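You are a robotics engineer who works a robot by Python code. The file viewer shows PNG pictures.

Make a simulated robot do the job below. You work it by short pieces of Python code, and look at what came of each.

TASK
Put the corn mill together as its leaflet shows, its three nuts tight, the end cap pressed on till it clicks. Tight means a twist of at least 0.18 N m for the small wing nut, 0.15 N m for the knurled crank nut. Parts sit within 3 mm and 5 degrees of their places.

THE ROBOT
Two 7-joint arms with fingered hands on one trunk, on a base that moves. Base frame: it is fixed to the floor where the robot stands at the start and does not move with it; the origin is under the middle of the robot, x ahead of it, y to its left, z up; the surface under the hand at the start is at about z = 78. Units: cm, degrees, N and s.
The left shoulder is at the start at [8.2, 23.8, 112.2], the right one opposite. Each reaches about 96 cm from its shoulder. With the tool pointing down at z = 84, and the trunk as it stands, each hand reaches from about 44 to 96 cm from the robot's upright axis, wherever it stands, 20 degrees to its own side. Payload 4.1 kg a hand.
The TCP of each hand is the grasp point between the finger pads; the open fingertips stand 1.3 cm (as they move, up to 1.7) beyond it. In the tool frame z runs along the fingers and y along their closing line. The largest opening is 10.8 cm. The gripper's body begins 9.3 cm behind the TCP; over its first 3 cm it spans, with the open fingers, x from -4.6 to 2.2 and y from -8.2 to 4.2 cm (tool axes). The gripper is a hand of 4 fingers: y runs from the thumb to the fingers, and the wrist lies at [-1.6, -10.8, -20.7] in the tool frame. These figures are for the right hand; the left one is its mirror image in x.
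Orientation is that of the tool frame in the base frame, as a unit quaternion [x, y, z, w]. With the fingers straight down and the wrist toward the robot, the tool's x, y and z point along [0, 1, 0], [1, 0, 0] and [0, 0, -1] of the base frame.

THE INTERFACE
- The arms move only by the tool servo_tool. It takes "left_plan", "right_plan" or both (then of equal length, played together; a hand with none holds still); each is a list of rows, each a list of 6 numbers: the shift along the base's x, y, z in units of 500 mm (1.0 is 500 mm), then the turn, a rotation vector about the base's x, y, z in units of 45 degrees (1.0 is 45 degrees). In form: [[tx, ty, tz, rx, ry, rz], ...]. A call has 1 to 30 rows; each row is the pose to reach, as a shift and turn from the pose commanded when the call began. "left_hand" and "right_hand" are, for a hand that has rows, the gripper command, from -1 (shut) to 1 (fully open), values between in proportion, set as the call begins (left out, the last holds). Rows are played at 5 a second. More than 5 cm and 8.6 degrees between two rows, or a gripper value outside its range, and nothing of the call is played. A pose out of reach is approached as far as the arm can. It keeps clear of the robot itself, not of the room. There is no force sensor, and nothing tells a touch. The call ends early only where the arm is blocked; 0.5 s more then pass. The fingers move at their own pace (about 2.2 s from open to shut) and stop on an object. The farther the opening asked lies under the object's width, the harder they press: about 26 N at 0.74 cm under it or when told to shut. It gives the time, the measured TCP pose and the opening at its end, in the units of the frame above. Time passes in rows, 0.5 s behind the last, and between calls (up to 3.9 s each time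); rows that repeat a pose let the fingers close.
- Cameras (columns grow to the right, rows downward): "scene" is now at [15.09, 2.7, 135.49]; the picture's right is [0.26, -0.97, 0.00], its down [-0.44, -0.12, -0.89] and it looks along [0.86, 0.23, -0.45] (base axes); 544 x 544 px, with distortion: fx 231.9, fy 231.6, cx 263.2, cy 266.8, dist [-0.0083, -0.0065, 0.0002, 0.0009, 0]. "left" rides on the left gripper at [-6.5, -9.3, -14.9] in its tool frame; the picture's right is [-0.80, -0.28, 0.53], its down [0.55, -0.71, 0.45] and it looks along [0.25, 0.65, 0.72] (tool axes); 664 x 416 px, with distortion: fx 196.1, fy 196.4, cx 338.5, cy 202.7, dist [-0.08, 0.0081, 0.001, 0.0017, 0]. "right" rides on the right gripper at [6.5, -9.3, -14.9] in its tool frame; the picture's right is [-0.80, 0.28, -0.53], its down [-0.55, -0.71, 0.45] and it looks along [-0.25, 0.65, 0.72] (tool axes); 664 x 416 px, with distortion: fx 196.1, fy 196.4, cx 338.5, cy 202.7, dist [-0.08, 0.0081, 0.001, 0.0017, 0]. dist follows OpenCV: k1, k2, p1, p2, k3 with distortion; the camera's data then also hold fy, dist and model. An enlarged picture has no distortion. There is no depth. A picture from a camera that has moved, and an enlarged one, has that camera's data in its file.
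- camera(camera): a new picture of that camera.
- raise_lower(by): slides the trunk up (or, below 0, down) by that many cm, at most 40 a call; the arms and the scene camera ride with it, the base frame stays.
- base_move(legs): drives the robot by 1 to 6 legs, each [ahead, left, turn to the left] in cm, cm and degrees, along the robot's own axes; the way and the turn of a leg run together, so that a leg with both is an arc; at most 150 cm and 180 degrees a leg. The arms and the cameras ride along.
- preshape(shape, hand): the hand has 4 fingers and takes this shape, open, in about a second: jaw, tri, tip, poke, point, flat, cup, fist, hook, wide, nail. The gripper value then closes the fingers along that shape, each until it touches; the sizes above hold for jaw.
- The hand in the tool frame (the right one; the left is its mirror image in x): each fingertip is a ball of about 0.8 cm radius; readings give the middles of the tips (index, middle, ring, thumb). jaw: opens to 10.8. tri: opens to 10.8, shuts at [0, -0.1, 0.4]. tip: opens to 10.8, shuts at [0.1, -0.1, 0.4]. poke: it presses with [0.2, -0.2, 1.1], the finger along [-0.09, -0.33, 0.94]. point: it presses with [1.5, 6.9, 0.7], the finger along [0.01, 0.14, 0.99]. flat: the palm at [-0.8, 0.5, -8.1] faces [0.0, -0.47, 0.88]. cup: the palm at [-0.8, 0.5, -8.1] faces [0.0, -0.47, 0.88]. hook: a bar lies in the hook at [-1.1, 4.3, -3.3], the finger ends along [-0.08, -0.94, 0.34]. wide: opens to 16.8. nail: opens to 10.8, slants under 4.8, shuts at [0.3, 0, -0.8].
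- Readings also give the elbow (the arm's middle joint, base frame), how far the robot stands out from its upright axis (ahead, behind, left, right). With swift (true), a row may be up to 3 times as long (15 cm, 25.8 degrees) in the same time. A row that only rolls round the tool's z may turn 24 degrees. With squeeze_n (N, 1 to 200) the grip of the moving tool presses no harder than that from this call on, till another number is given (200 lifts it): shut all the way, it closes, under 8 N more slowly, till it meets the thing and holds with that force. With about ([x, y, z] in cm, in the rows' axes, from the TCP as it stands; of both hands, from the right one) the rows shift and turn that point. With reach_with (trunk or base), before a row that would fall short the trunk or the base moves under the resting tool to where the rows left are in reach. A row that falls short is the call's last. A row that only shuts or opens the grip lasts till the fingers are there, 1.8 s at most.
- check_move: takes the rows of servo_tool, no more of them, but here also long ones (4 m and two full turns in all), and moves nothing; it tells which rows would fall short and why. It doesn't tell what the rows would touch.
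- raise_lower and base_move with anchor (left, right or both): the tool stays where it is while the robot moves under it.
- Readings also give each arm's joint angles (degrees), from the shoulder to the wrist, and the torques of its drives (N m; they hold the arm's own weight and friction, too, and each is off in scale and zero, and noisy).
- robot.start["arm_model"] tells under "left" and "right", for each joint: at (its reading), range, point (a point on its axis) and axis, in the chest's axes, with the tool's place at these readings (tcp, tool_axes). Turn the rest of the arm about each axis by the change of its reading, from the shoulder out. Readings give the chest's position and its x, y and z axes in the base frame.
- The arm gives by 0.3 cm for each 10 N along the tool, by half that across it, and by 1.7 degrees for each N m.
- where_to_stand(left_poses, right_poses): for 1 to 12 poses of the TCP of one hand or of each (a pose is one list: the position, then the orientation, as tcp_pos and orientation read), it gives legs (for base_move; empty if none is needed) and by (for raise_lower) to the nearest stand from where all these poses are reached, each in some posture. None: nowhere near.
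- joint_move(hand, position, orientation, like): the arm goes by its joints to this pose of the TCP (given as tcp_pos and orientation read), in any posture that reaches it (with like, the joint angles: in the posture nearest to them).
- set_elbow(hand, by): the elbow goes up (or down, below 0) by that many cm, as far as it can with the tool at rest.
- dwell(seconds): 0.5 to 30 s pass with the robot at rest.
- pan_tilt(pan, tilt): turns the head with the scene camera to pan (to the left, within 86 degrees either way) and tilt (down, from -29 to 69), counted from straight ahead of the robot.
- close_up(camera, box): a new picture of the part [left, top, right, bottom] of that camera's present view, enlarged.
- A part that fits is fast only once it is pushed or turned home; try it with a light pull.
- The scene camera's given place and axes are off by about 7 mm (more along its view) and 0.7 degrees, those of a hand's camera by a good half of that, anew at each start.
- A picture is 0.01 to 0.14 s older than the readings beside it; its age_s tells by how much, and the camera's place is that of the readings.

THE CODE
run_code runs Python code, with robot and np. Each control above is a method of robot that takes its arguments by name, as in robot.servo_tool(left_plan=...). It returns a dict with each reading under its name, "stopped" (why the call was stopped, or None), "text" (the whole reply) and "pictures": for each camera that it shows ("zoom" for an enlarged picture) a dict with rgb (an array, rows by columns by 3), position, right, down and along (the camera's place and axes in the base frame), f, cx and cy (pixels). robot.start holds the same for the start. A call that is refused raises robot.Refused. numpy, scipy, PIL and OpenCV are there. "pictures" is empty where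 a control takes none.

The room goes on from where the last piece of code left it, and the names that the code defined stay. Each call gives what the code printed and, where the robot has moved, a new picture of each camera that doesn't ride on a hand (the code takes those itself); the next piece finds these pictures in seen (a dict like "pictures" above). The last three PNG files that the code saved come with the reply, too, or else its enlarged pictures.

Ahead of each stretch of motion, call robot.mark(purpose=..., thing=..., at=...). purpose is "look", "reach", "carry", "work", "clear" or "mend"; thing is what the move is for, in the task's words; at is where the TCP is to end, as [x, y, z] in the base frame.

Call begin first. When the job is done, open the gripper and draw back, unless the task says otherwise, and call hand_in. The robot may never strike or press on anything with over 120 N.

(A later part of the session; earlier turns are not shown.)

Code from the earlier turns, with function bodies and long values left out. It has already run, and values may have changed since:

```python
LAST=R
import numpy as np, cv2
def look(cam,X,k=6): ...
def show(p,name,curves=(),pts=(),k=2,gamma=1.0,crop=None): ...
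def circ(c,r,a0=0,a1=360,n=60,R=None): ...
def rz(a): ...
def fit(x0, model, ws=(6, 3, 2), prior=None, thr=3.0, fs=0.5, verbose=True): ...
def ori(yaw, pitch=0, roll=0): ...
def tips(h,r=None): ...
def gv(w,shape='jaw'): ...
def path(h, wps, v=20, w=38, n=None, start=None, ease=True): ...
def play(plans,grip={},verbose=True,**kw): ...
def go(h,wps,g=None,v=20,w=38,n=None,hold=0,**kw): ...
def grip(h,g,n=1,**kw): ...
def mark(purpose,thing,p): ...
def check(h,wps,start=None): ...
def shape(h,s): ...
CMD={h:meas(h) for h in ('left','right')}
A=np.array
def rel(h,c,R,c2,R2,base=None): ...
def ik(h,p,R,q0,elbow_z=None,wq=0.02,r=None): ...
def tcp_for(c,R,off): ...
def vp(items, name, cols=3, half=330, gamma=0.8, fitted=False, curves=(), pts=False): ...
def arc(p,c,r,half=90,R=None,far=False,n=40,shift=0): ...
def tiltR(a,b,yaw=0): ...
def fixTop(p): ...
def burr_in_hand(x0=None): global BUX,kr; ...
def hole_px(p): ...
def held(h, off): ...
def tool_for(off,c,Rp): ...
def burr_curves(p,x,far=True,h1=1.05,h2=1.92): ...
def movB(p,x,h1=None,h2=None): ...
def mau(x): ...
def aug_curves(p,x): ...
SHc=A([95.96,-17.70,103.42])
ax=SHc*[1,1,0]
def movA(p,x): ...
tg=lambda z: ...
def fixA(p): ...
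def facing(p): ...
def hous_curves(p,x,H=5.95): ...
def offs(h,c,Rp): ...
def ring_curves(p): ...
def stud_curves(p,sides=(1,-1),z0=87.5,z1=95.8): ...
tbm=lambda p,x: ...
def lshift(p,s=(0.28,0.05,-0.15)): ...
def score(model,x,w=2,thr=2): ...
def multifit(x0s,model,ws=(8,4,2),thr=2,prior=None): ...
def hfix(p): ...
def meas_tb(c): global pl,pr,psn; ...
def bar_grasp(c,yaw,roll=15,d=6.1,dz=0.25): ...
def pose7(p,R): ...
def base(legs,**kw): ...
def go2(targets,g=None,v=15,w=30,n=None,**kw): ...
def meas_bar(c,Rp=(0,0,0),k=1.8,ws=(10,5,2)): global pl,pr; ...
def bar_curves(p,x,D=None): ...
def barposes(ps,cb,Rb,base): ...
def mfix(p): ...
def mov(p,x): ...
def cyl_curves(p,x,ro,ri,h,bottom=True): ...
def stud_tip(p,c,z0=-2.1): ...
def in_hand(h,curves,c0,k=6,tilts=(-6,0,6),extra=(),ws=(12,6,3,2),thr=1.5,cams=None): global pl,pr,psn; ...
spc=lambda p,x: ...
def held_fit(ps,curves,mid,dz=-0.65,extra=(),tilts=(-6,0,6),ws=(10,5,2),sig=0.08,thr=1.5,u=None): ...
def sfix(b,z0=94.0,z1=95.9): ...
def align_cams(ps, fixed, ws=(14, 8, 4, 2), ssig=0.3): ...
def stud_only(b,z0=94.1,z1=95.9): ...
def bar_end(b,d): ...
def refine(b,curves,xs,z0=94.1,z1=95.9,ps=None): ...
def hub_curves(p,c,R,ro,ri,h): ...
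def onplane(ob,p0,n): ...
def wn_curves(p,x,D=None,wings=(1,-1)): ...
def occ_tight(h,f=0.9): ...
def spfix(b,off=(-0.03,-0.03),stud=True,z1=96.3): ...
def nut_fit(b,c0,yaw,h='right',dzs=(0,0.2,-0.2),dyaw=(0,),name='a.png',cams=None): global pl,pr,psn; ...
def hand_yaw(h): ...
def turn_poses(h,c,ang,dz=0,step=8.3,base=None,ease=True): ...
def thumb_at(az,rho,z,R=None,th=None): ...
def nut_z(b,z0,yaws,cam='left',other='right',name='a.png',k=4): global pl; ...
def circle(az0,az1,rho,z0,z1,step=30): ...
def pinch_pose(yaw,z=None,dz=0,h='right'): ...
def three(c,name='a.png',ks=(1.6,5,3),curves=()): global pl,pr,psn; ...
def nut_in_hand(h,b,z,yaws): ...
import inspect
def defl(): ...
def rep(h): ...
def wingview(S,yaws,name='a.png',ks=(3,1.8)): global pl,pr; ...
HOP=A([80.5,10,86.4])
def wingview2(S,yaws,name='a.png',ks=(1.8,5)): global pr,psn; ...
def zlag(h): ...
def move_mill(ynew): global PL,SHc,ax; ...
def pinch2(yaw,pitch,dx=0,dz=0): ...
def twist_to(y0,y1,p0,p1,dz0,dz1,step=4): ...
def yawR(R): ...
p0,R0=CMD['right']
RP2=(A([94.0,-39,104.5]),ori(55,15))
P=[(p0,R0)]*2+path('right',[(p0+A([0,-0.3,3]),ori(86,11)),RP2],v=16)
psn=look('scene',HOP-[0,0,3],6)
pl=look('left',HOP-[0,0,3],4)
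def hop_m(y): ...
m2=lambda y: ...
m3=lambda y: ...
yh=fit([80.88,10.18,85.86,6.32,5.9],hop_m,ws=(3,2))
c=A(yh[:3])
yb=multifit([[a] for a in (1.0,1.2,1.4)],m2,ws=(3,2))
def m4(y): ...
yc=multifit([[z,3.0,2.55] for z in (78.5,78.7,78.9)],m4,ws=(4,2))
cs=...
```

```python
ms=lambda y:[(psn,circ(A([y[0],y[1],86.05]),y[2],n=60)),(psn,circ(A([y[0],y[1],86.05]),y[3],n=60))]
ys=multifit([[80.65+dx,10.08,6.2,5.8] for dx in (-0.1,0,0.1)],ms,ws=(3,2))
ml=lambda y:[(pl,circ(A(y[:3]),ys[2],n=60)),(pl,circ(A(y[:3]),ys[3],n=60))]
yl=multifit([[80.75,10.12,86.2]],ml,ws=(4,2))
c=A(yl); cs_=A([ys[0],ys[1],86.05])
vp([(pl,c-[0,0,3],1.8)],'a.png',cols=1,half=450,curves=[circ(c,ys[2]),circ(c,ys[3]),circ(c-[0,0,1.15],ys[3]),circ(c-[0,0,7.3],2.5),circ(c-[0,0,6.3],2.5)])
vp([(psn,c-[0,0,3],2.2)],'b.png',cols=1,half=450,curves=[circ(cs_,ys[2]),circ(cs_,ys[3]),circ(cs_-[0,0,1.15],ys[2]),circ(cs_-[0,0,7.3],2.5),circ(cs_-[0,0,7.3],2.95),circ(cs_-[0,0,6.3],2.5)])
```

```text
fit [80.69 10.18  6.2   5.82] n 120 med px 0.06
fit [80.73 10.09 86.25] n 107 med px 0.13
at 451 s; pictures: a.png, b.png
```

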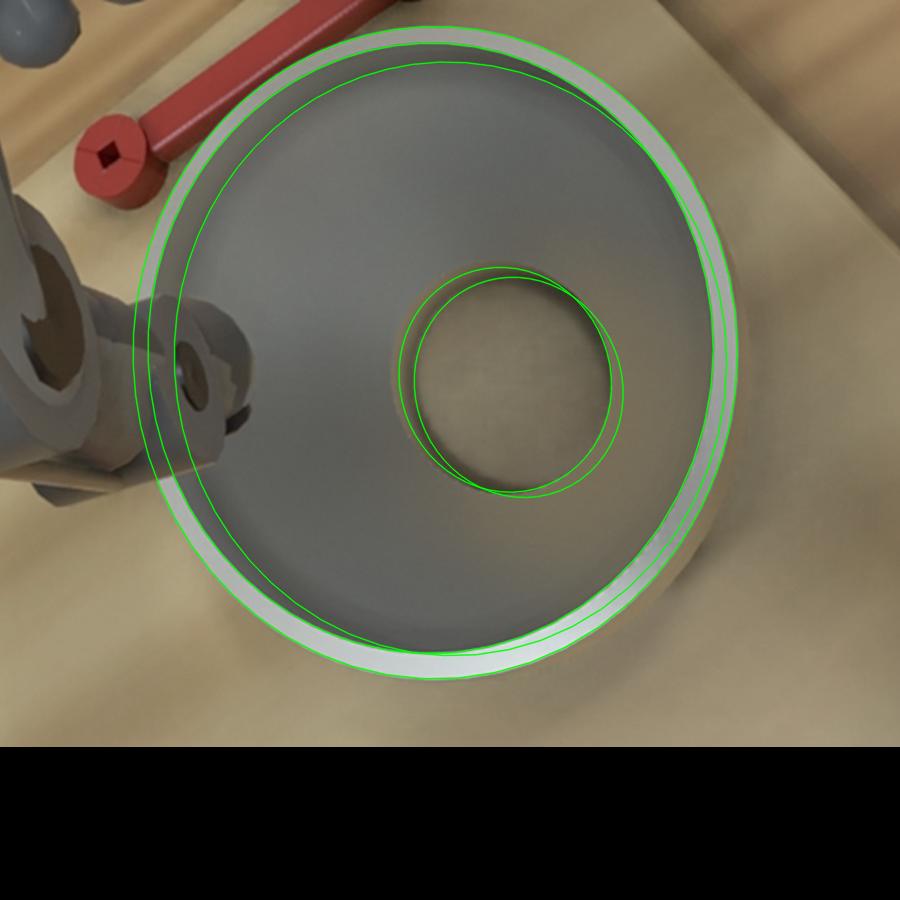

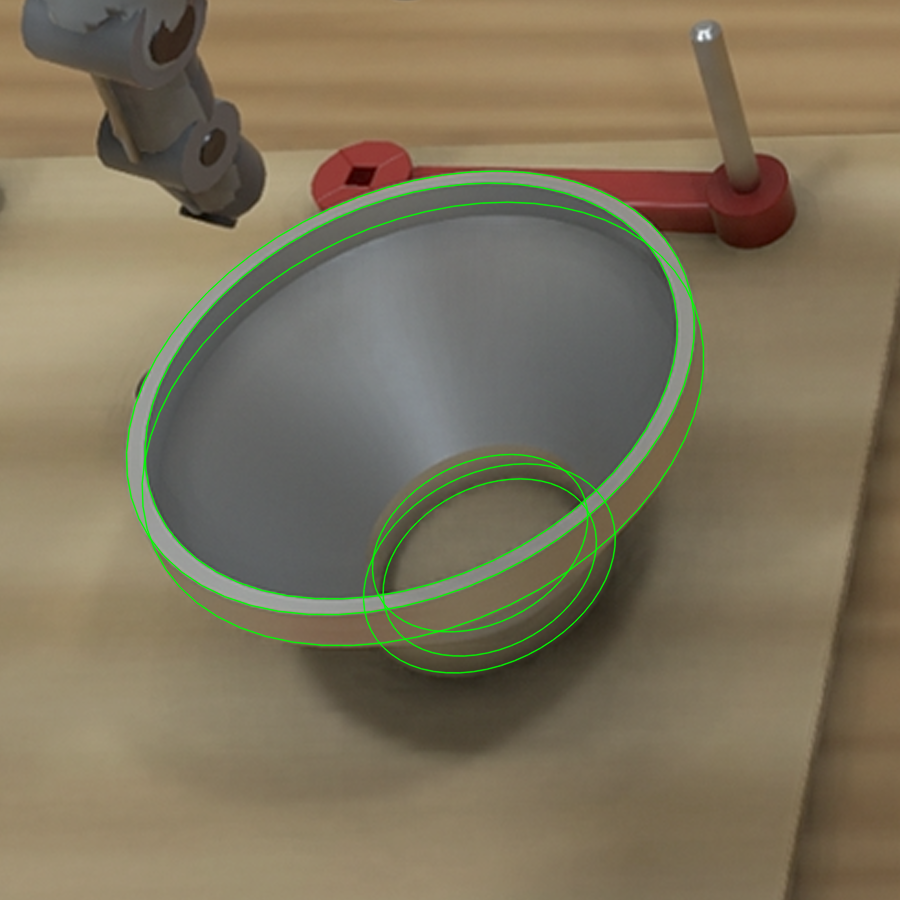

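```python
HOP=A([80.72,10.12,86.2])
mark('reach','hopper',HOP)
shape('left','wide'); print(LAST['left_fingertips'],LAST['left_width'])
Rh=ori(-5,0,0)
try: g14=gv(14.4,'wide')
except Exception as e: g14=14.4/16.8*2-1
print(g14)
go('left',[(tcp_for(HOP+[0,0,2.5],Rh,[0.9,0,0]),Rh)],g=g14,v=14)
print(LAST['left_fingertips'],LAST['left_width']); print(tips('left')-HOP)
```

```text
left wide 15.66 [[-0.78, 8.97, -1.75], [0.96, 8.7, -1.52], [2.92, 8.31, -1.64], [0.97, -8.95, -1.41]]
[[-0.78, 8.97, -1.75], [0.96, 8.7, -1.52], [2.92, 8.31, -1.64], [0.97, -8.95, -1.41]] 15.66
0.7142857142857142
left t453.9 tcp [80.63  9.33 88.7 ] err [-0.01  0.11  0.  ] rot err [ 0.19  0.12 -0.02] w 14.44 q [26.4, 58.2, -40.8, 127.9, 30.4, -76.7, 57.9] stopped None
[[-0.72, 7.92, -0.79], [1.01, 8.05, -0.77], [2.73, 8.02, -1.29], [0.98, -7.87, -0.6]] 14.44
[[ 7.74 -2.2   3.27]
 [ 8.02 -0.49  3.25]
 [ 8.14  1.23  3.78]
 [-7.84  0.88  3.12]]
at 454 s; pictures: scene
```

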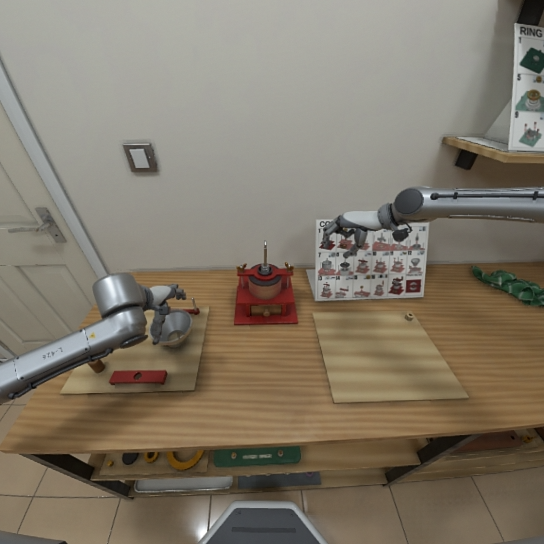

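```python
pg=tcp_for(A([HOP[0],HOP[1],85.25]),Rh,[0.98,0,0])
go('left',[(pg,Rh)],v=10)
grip('left',-1,squeeze_n=12)
print(LAST['left_fingertips'],LAST['left_width']); print(tips('left')-HOP)
pl=look('left',HOP-[0,0,2],1.6); psn=look('scene',HOP-[0,0,3],6)
vp([(pl,HOP-[0,0,2],0.9),(psn,HOP-[0,0,3],1.8)],'a.png',half=450,curves=[circ(HOP,6.2),circ(HOP,5.82)])
```

```text
left t454.9 tcp [80.65  9.3  85.22] err [ 0.01  0.16 -0.03] rot err [ 0.19  0.12 -0.02] w 14.44 q [24.0, 56.1, -42.5, 124.7, 26.3, -73.5, 57.2] stopped None
left t457.2 tcp [80.7   9.07 85.38] err [ 0.06 -0.07  0.13] rot err [ 0.12 -0.2  -0.09] w 12.54 q [23.9, 56.2, -42.4, 124.8, 26.1, -73.3, 57.3] stopped None
[[-0.94, 6.06, 0.42], [0.98, 6.0, 0.45], [2.87, 5.68, 0.06], [0.98, -7.87, -0.6]] 12.54
[[ 5.93 -2.52 -1.22]
 [ 6.04 -0.6  -1.25]
 [ 5.89  1.31 -0.85]
 [-7.78  0.62 -0.24]]
at 457 s; pictures: scene, a.png
```

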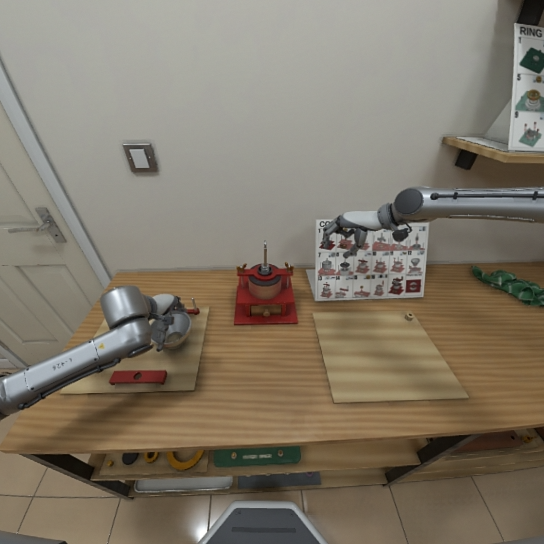

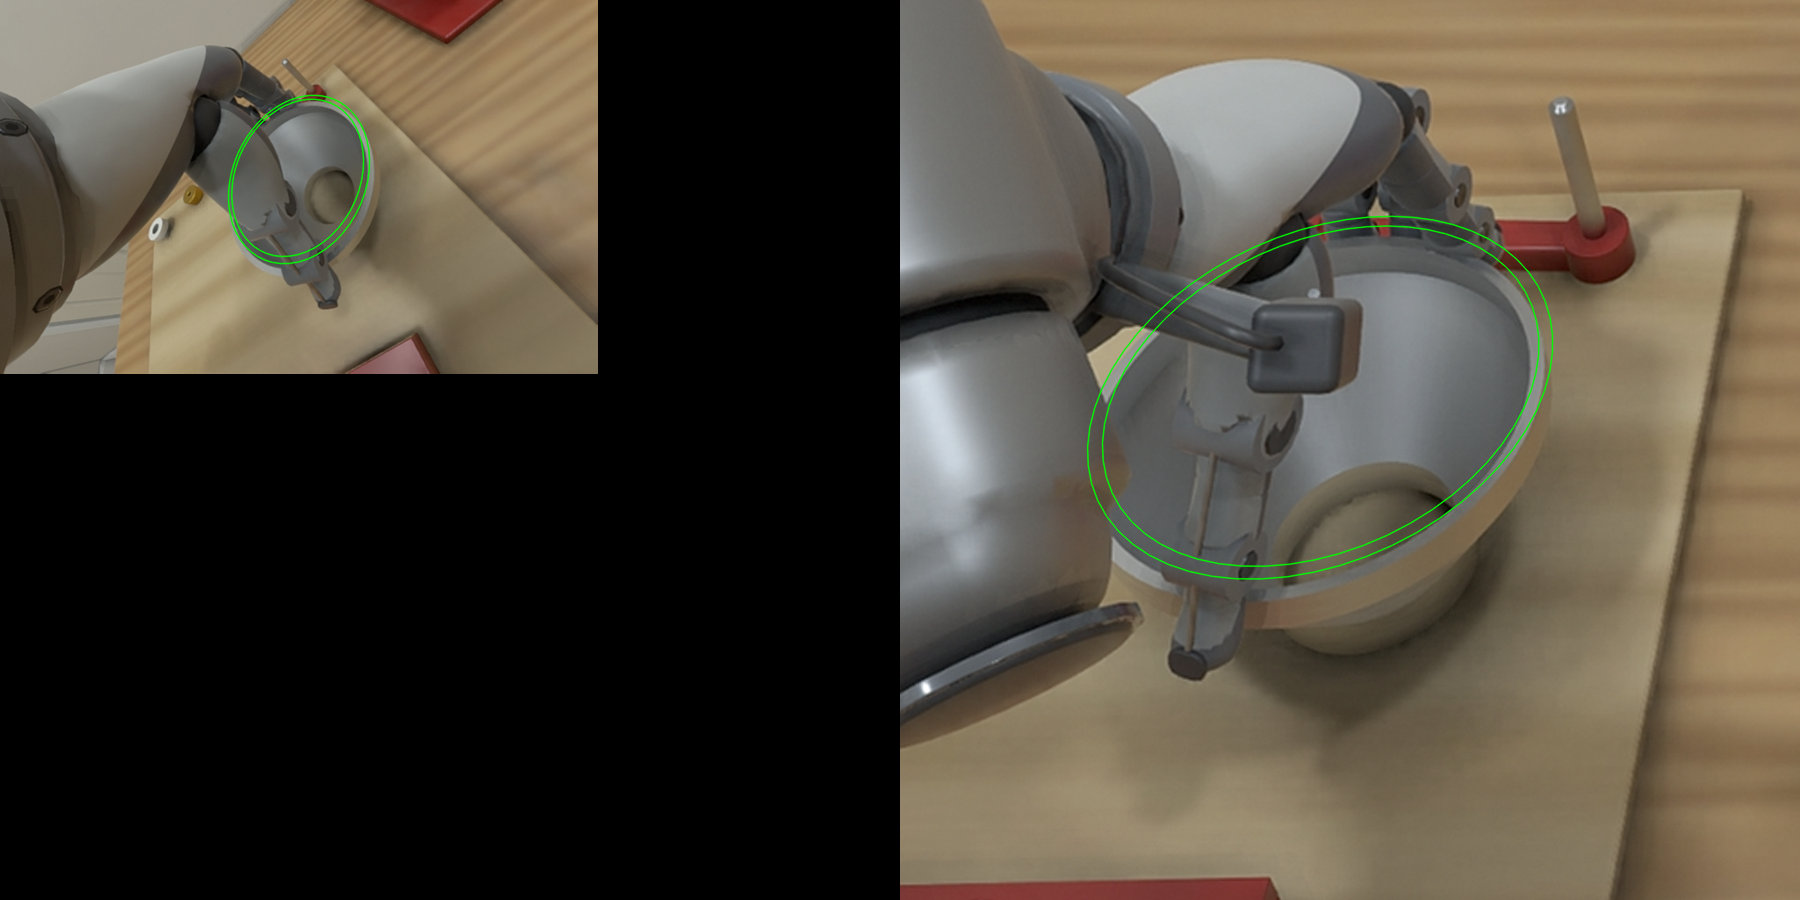

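```python
pl=look('left',HOP-[0,0,2],3.5)
occ_tight('left',1.0)
def hop_curves(p,x,band=True,collar=True):
    c=A(x[:3]); R=tiltR(x[3],x[4]); out=[circ(c,6.2,R=R,n=60),circ(c,5.82,R=R,n=60)]
    if band: out.append(arc(p,c-R[:,2]*1.15,6.2,55,R,n=24))
    return out
x=multifit([[79.8+d,10.1,86.3,a,b] for d in (-0.2,0.2) for a in (-5,0,5) for b in (-6,0,6)],lambda x:[(p,c) for p in (pl,psn) for c in hop_curves(p,x)],ws=(12,6,3))
vp([(pl,HOP-[0,0,2],1.4),(psn,HOP-[0,0,3],1.8)],'a.png',half=450,fitted=True)
R=tiltR(x[3],x[4]); print(R[:,2]); print((tips('left')-x[:3])@R)
```

```text
fit [80.1  10.25 86.06  0.16  0.01] n 148 med px 0.25
[ 0. -0.  1.]
[[ 6.55 -2.65 -1.07]
 [ 6.66 -0.74 -1.11]
 [ 6.51  1.17 -0.72]
 [-7.16  0.49 -0.11]]
at 457 s; pictures: a.png
```

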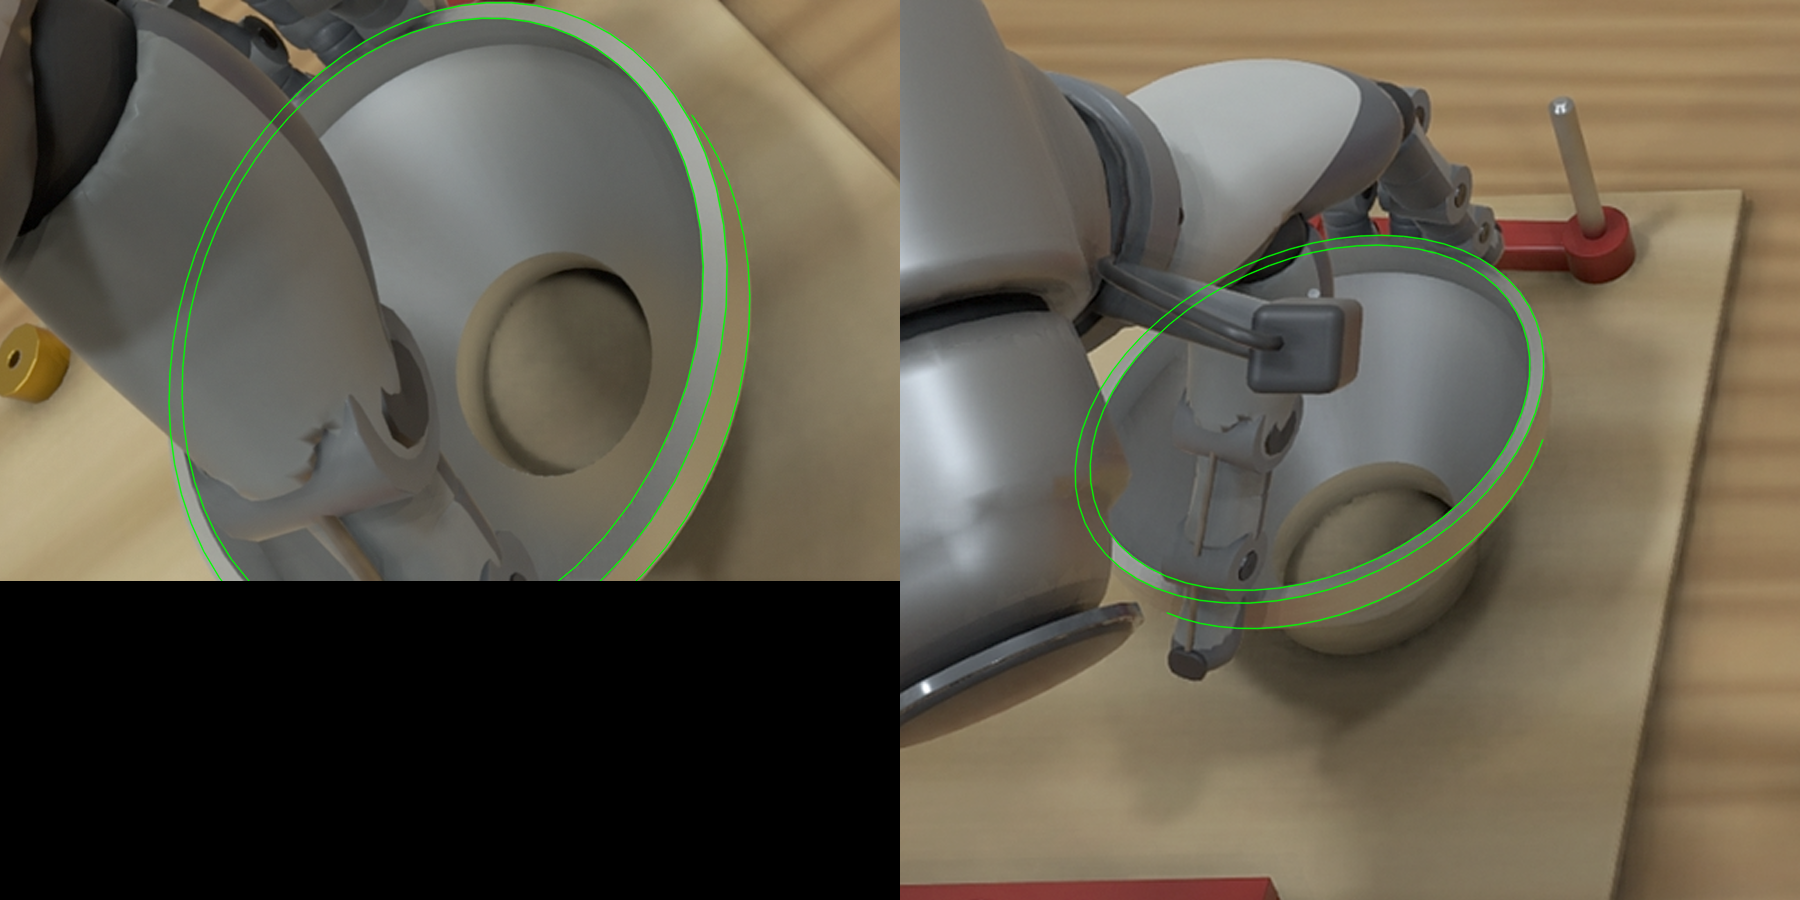

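```python
mark('carry','hopper',SHc+[0,0,-3])
p0,R0=CMD['left']
go('left',[(p0+[0,0,3],R0)],v=6)
print(LAST['left_fingertips'],LAST['left_width'])
c0=x[:3]+[0,0,3]
pl=look('left',c0-[0,0,1],2.8); psn=look('scene',c0-[0,0,3],6); pr=look('right',c0-[0,0,3],6)
occ_tight('left',1.0)
xh=multifit([[*(c0+[0,0,dz]),a,b] for dz in (0,-0.4) for a in (-4,0,4) for b in (-4,0,4)],lambda x:[(p,c) for p in (pl,psn) for c in hop_curves(p,x)],ws=(12,6,3))
vp([(pl,c0-[0,0,1],1.2),(psn,c0-[0,0,3],1.6),(pr,c0-[0,0,3],1.6)],'a.png',half=330,fitted=True)
R=tiltR(xh[3],xh[4]); print(R[:,2]); print((tips('left')-xh[:3])@R)
```

```text
left t458.5 tcp [80.55  9.18 88.27] err [-0.09  0.04  0.02] rot err [ 0.19  0.12 -0.02] w 10.94 q [26.0, 57.7, -40.8, 127.5, 29.7, -76.6, 57.6] stopped None
[[-0.9, 5.57, 0.65], [1.01, 5.49, 0.36], [2.8, 5.43, 0.03], [0.81, -6.5, -0.12]] 10.94
fit [79.47 10.31 89.29 -0.71 -0.27] n 87 med px 0.90
[-0.    0.01  1.  ]
[[ 6.54 -2.49 -1.74]
 [ 6.63 -0.59 -1.42]
 [ 6.73  1.2  -1.07]
 [-5.33  0.25 -0.85]]
at 459 s; pictures: scene, a.png
```

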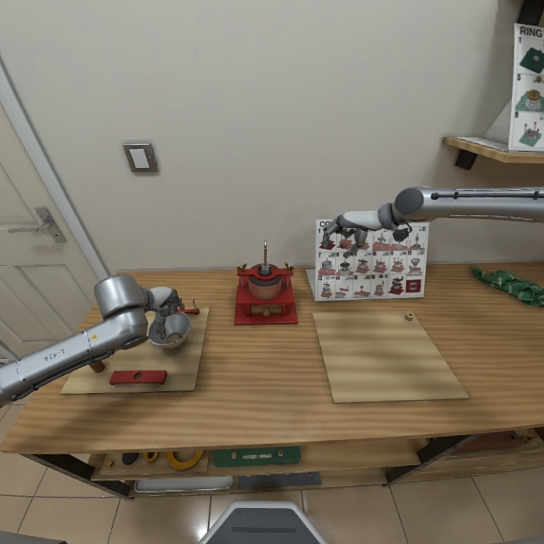

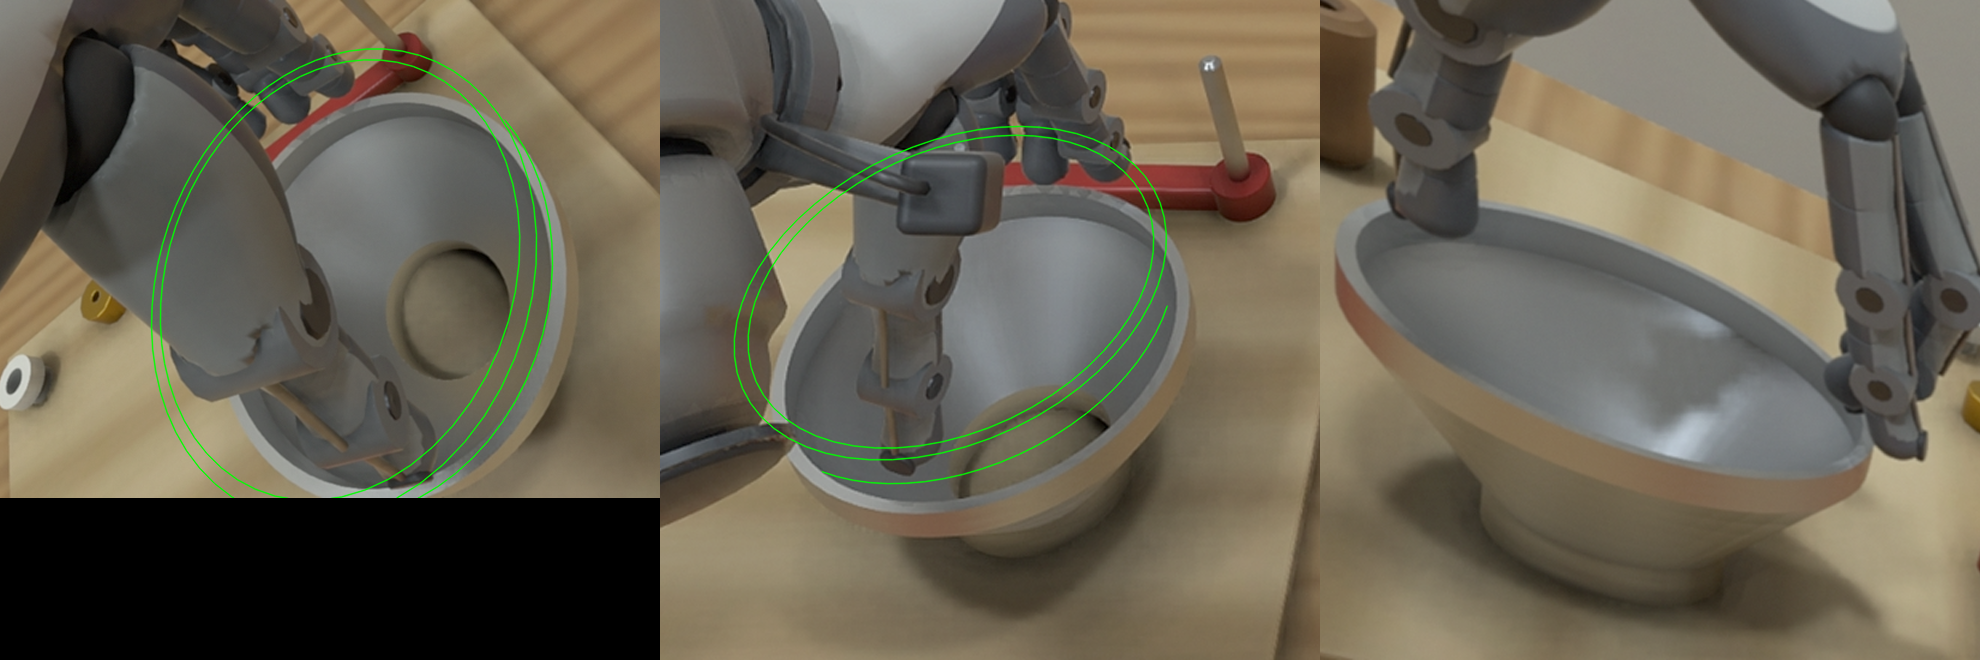

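```python
occ_tight('left',1.0)
xh=multifit([[80.1,10.25,86.1,0,0]],lambda x:[(p,c) for p in (pl,psn,pr) for c in hop_curves(p,x)],ws=(12,6,3))
HOP=A(xh[:3]); print(HOP)
TRI=[0,-0.05,0.38]
def hop_pose(c,yaw,pitch,depth=0.6):
    R=ori(yaw,pitch,0); return (tcp_for(A(c)+rz(yaw)@A([6.0,0,-depth]),R,TRI),R)
q0=LAST['left_joint angles']
for yw in (-20,-45,-70):
    w=[hop_pose(HOP,yw,-12),hop_pose(HOP+[0,0,12],yw,-14),hop_pose(A([SHc[0]-4,SHc[1]+8,114]),yw,-15),hop_pose(A([SHc[0],SHc[1],114.5]),yw,-15),hop_pose(A([SHc[0],SHc[1],101.3]),yw,-15)]
    c=check('left',w); print(yw,c['text'][:330].replace('\n',' | '))
    for p,R in w:
        q,e1,e2,el=ik('left',p,R,q0); print('   ',np.round(q),round(e1,2),round(e2,1),np.round(el))
```

```text
fit [79.69 10.41 86.21 -0.68 -0.39] n 241 med px 0.56
[79.69 10.42 86.21]
5 rows: every row is in reach
left fingertips at the last pose, as now bent (base frame): [[107.6, 18.2, 99.1], [103.3, 19.9, 100.4], [103.1, 21.6, 100.7], [99.8, 19.0, 101.4]]
-20 every row is in reach | left fingertips at the last pose, as now bent (base frame): [[107.6, 18.2, 99.1], [103.3, 19.9, 100.4], [103.1, 21.6, 100.7], [99.8, 19.0, 101.4]]
    [ 38.  53. -44. 110.  51. -75.  34.] 0.0 0.0 [ 53.  33. 105.]
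    [ 47.  56. -36. 114.  63. -89.  35.] 0.0 0.0 [ 56.  33. 110.]
    [ 81.  26. -40.  73.  61. -99.  33.] 0.0 0.0 [ 70.  10. 121.]
    [ 92.  13. -43.  46.  59. -91.  25.] 0.0 0.0 [ 70.  -1. 125.]
    [ 80.  12. -48.  52.  54. -83.  28.] 0.0 0.0 [ 70.   1. 117.]
6 rows: every row is in reach
left fingertips at the last pose, as now bent (base frame): [[106.4, 13.4, 99.1], [102.5, 17.0, 100.5], [103.2, 18.6, 100.8], [99.8, 17.2, 101.2]]
-45 every row is in reach | left fingertips at the last pose, as now bent (base frame): [[106.4, 13.4, 99.1], [102.5, 17.0, 100.5], [103.2, 18.6, 100.8], [99.8, 17.2, 101.2]]
    [ 39.  53. -43. 110.  62. -72.   9.] 0.0 0.0 [ 54.  32. 105.]
    [ 47.  55. -35. 114.  72. -87.  12.] 0.0 0.0 [ 57.  32. 110.]
    [ 81.  25. -38.  72.  68. -98.  10.] 0.0 0.0 [ 70.   9. 121.]
    [ 93.  11. -40.  42.  66. -90.   0.] 0.0 0.0 [ 70.  -2. 126.]
    [ 81.  10. -45.  50.  61. -82.   3.] 0.0 0.0 [ 70.   0. 117.]
7 rows: every row is in reach
left fingertips at the last pose, as now bent (base frame): [[103.2, 9.6, 99.1], [101.2, 14.5, 100.5], [102.5, 15.6, 100.8], [99.5, 14.9, 101.0]]
-70 every row is in reach | left fingertips at the last pose, as now bent (base frame): [[103.2, 9.6, 99.1], [101.2, 14.5, 100.5], [102.5, 15.6, 100.8], [99.5, 14.9, 101.0]]
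    [ 39.  51. -40. 110.  72. -76. -17.] 0.0 0.0 [ 54.  32. 105.]
    [ 47.  53. -32. 114.  81. -90. -11.] 0.0 0.0 [ 57.  32. 109.]
    [  81.   23.  -35.   72.   75. -100.  -12.] 0.0 0.0 [ 70.   8. 121.]
    [ 94.   9. -36.  41.  71. -94. -23.] 0.01 0.0 [ 69.  -3. 126.]
    [ 81.   9. -42.  49.  68. -85. -22.] 0.0 0.0 [ 70.  -1. 117.]
at 463 s; pictures: scene
```

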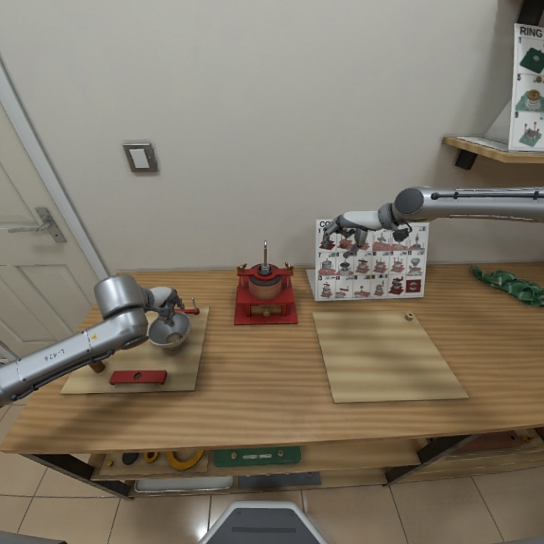

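```python
mark('mend','hopper',hop_pose(HOP,-30,-10)[0])
shape('left','tri')
w=[hop_pose(HOP+[0,0,3.2],-28,-9),hop_pose(HOP+[0,0,1.8],-30,-10)]
go('left',w,g=gv(2.8,'tri'),v=6,squeeze_n=200)
print(LAST['left_fingertips'],LAST['left_width'])
def hop_meas(c0,cams=('left','scene'),tilt0=((0,0),),ws=(12,6,3),name='a.png',show3=True):
    global pl,psn,pr
    pl=look('left',c0-[0,0,1],2.4); psn=look('scene',c0-[0,0,3],6); pr=look('right',c0-[0,0,3],6 if np.linalg.norm(c0-CMD['right'][0])>38 else 3)
    occ_tight('left',1.0); D={'left':pl,'scene':psn,'right':pr}; out={}
    for k in cams:
        out[k]=multifit([[*(c0+d),a,b] for a,b in tilt0 for d in ([0,0,0],[0.3,0,0],[-0.3,0,0])],lambda x:[(D[k],c) for c in hop_curves(D[k],x)],ws=ws) if k=='left' else None
    x=multifit([[*(c0+d),a,b] for a,b in tilt0 for d in ([0,0,0],[0.3,0,0],[-0.3,0,0])],lambda x:[(D[k],c) for k in cams for c in hop_curves(D[k],x)],ws=ws)
    vp([(pl,c0-[0,0,1],1.2),(psn,c0-[0,0,3],1.6),(pr,c0-[0,0,3],1.6)],name,half=330,fitted=True)
    return x,out.get('left')
x,xl=hop_meas(HOP)
t_=tips('left')-xl[:3]; print(np.hypot(t_[:,0],t_[:,1]),t_[:,2])
```

```text
left tri 10.38 [[-0.95, 6.04, 0.4], [1.04, 5.72, 0.58], [2.66, -0.78, -5.8], [0.72, -5.88, 0.34]]
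left t465.7 tcp [84.9   7.38 87.76] err [-0.08  0.03 -0.02] rot err [0.   0.01 0.01] w 2.94 q [40.4, 57.2, -46.4, 113.3, 56.0, -70.1, 27.4] stopped None
[[-0.85, 1.88, 0.25], [0.83, 2.0, 0.4], [2.71, -0.78, -6.11], [0.16, -2.07, 0.21]] 2.94
fit [79.76 10.33 86.21 -0.15 -0.02] n 116 med px 0.18
fit [79.76 10.32 86.17  0.26  0.2 ] n 246 med px 0.29
[7.78 7.88 6.79 3.86] [0.98 0.81 7.7  1.7 ]
at 466 s; pictures: scene, a.png
```

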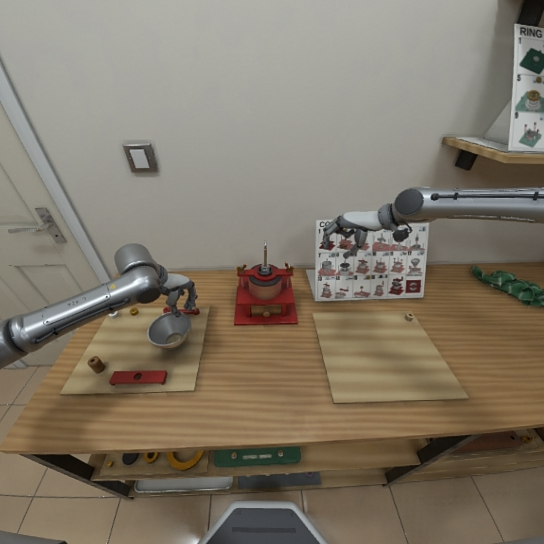

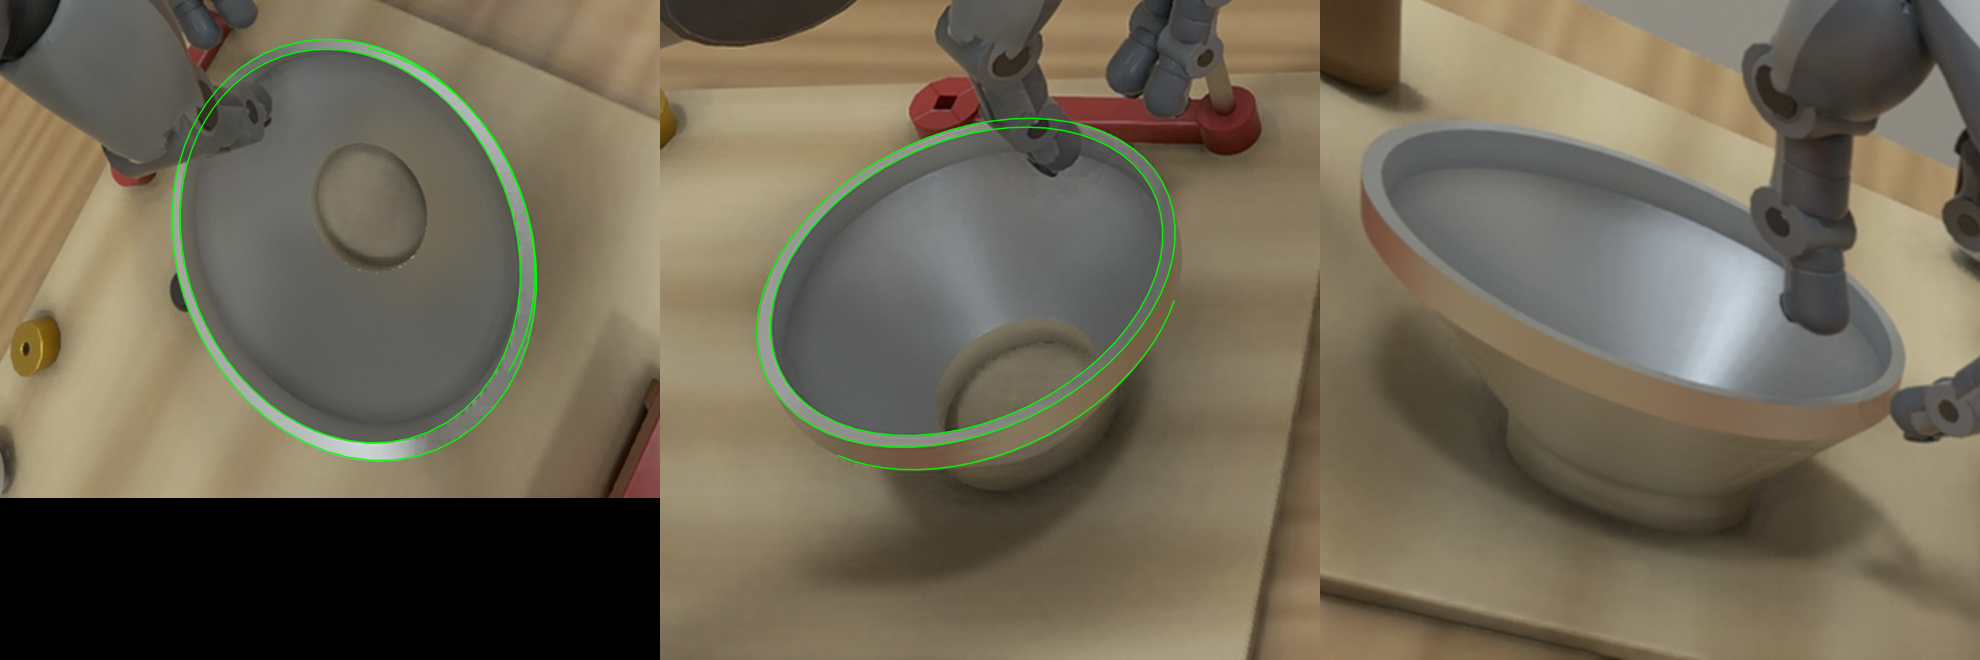

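```python
HOP=A([79.78,10.32,86.19])
go('left',[hop_pose(HOP,-30,-10,0.75)],v=6)
grip('left',-1,squeeze_n=16)
print(LAST['left_fingertips'],LAST['left_width'])
mark('carry','hopper',hop_pose(A([SHc[0],SHc[1],101.3]),-30,-12)[0])
go('left',[hop_pose(HOP+[0,0,3.5],-30,-12,0.75)],v=6)
print(LAST['left_fingertips'],LAST['left_width'])
x,xl=hop_meas(HOP+[0,0,3.3],tilt0=((0,0),(-3,-5),(3,5),(3,-5),(-3,5)))
R=tiltR(x[3],x[4]); print(R[:,2]); t_=(tips('left')-x[:3])@R; print(np.hypot(t_[:,0],t_[:,1]),t_[:,2])
```

```text
left t467.0 tcp [84.87  7.28 85.84] err [-0.21  0.02  0.03] rot err [0.   0.01 0.01] w 2.83 q [39.1, 56.0, -47.3, 111.9, 54.0, -68.6, 27.1] stopped None
left t469.1 tcp [84.88  7.28 85.82] err [-0.19  0.02  0.01] rot err [-0.07 -0.14  0.01] w 0.0 q [39.0, 56.0, -47.2, 112.0, 54.0, -68.5, 27.0] stopped None
[[-0.9, 0.44, 0.36], [0.9, 0.42, 0.41], [2.68, -0.71, -6.51], [-0.13, -0.88, 0.35]] 0.0
left t470.4 tcp [85.05  7.34 89.41] err [-0.03  0.08  0.11] rot err [ 0.11 -0.36 -0.03] w 0.0 q [42.7, 57.3, -46.1, 113.4, 58.5, -73.2, 27.6] stopped None
[[-0.9, 0.44, 0.36], [0.84, 0.46, 0.36], [2.63, -0.48, -7.08], [-0.15, -0.95, 0.31]] 0.0
fit [79.65 10.34 88.87 -3.36 -7.1 ] n 117 med px 0.17
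fit [79.63 10.36 88.9  -3.8  -7.51] n 240 med px 0.36
[-0.13  0.07  0.99]
[6.55 6.59 8.65 5.22] [-0.89 -0.9   6.4  -0.37]
at 470 s; pictures: scene, a.png
```

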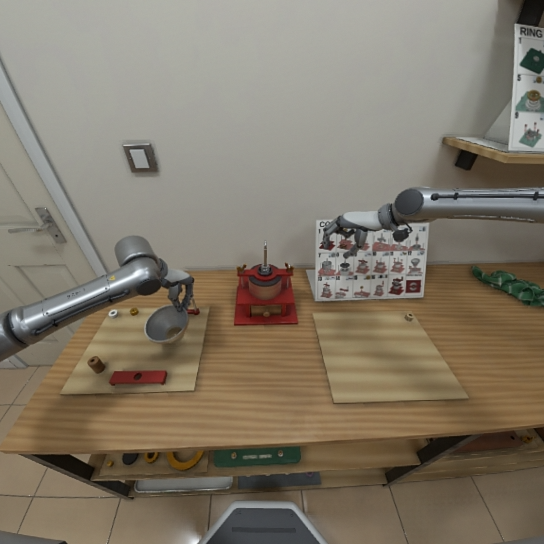

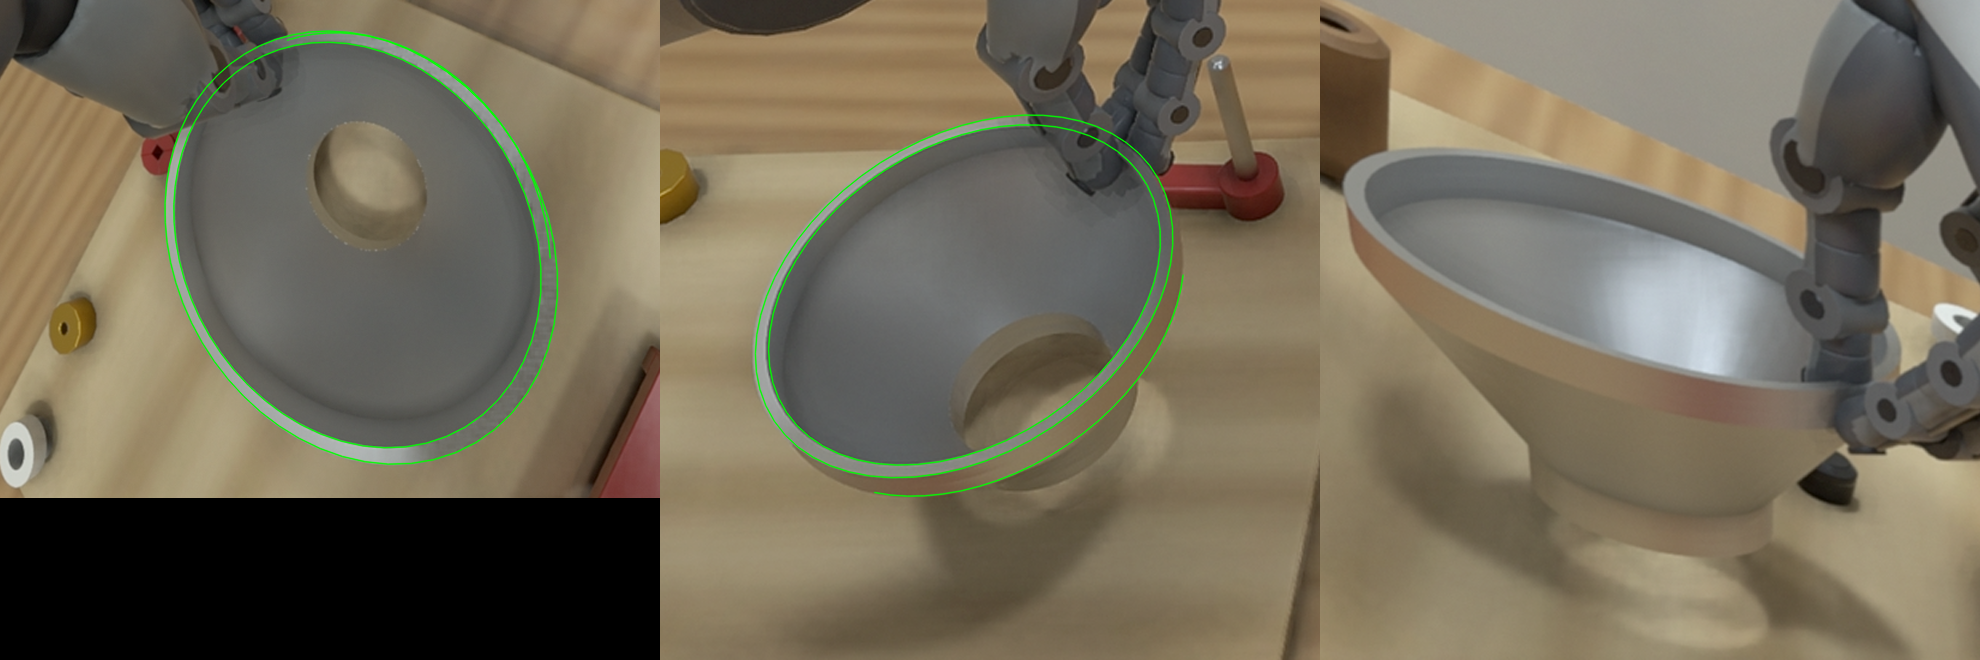

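```python
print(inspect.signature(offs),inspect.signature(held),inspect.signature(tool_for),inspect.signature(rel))
def cur_off(h,x):
    # part pose in the commanded tool frame
    p,R=CMD[h]; return (R.T@(A(x[:3])-p), R.T@tiltR(x[3],x[4]))
def tool_at(off,c,yaw):
    # tool pose with the part's axis upright and the tool's y heading at yaw
    o,Rp=off; a=Rp[:,2]            # part axis in tool frame
    R=ori(yaw,0,0); v=R@a; ax_=np.cross(v,[0,0,1.]); s=np.linalg.norm(ax_)
    from scipy.spatial.transform import Rotation as Ro
    R=Ro.from_rotvec(ax_/s*np.arctan2(s,v[2])).as_matrix()@R if s>1e-9 else R
    return (A(c)-R@o,R)
OH=cur_off('left',xl); print(OH[0],OH[1][:,2])
top=A([SHc[0],SHc[1],106.1+7.4+1.3])
w=[tool_at(OH,HOP+[1,-1,14],-30),tool_at(OH,A([88,-5,113.5]),-30),tool_at(OH,top+[-2.5,4.5,0.3],-30),tool_at(OH,top,-30)]
c=check('left',w+[tool_at(OH,top-[0,0,13.5],-30)]); print(c['text'][:200])
q0=LAST['left_joint angles']
for p,R in w:
    q,e1,e2,el=ik('left',p,R,q0); print('   ',np.round(p,1),np.round(q),round(e1,2),round(e2,1),np.round(el))
```

```text
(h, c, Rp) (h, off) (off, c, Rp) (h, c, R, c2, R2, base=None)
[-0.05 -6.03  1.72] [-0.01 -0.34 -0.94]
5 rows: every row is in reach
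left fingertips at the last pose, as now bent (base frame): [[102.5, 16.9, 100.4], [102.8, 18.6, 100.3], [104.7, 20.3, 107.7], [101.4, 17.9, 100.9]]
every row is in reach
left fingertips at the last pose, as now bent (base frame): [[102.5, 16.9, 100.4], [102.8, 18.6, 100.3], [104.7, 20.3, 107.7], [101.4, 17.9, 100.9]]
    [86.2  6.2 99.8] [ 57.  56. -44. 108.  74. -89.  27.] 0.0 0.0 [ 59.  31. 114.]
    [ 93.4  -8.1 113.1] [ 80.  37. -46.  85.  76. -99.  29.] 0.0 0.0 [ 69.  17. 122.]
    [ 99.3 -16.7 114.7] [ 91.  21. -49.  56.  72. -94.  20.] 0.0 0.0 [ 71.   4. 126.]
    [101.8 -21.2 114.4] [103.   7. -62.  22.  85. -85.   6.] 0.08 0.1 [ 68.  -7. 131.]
at 470 s; pictures: scene
```

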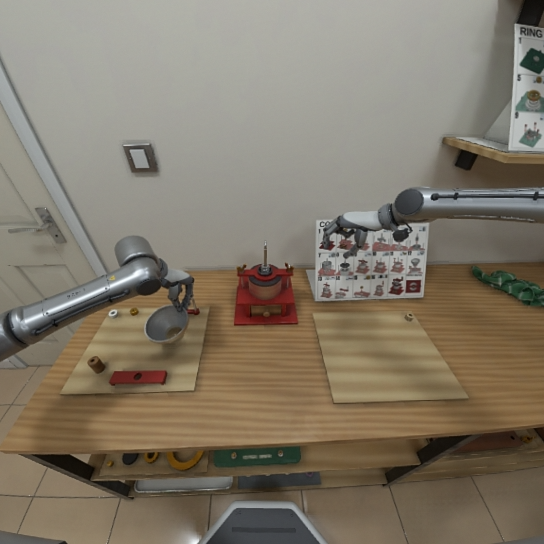

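```python
HH=7.4
def by_collar(off,col,R):
    o,Rp=off; return (A(col)-R@(o-HH*Rp[:,2]),R)
R12=ori(-30,-12,0)
Rlev=tool_at(OH,top,-30)[1]
w=[by_collar(OH,A([81.5,8.5,94]),R12),by_collar(OH,A([87,-2,105.5]),R12),by_collar(OH,A([93,-12,108.3]),R12),by_collar(OH,A([ax[0],ax[1],107.6]),R12)]
c=check('left',w); print(c['text'][:50])
go('left',w,v=18)
print(LAST['left_fingertips'],LAST['left_width'])
p,R=CMD['left']; c0=p+R@OH[0]
Rp=R@OH[1]; a=Rp[:,2]; t0=(np.degrees(-a[1]),np.degrees(a[0])); print(t0, tiltR(*t0)[:,2],a)
x,xl=hop_meas(c0,tilt0=(t0,))
R=tiltR(x[3],x[4]); print(R[:,2],'collar',x[:3]-HH*R[:,2]-ax); t_=(tips('left')-x[:3])@R; print(np.hypot(t_[:,0],t_[:,1]),t_[:,2])
```

```text
4 rows: every row is in reach
left fingertips at the last pose, as now bent (base frame): [[101.6, 16.9, 114.9], [101.8, 18.6, 114.9], [102.7, 20.4, 122.4], [100.3, 17.9, 115.3]]
every row is in reach
left fingertips at the last 
left t474.6 tcp [100.84 -20.7  115.32] err [-0.06  0.08 -0.04] rot err [-0.01 -0.03 -0.09] w 0.0 q [91.5, 20.2, -50.8, 59.4, 69.5, -87.2, 24.2] stopped None
[[-0.96, 0.4, 0.41], [0.97, 0.33, 0.37], [2.63, -0.48, -7.08], [-0.1, -0.89, 0.25]] 0.0
(np.float64(-3.3522604764849038), np.float64(-7.074401899890025)) [-0.12  0.06  0.99] [-0.12  0.06  0.99]
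fit [ 95.5  -17.95 114.98  -1.44  -6.8 ] n 111 med px 0.25
fit [ 95.49 -17.93 114.91  -1.19  -6.75] n 224 med px 0.23
[-0.12  0.02  0.99] collar [ -0.02   0.04 107.57]
[6.31 6.34 8.43 5.1 ] [-0.76 -0.78  6.47 -0.24]
at 475 s; pictures: scene, a.png
```

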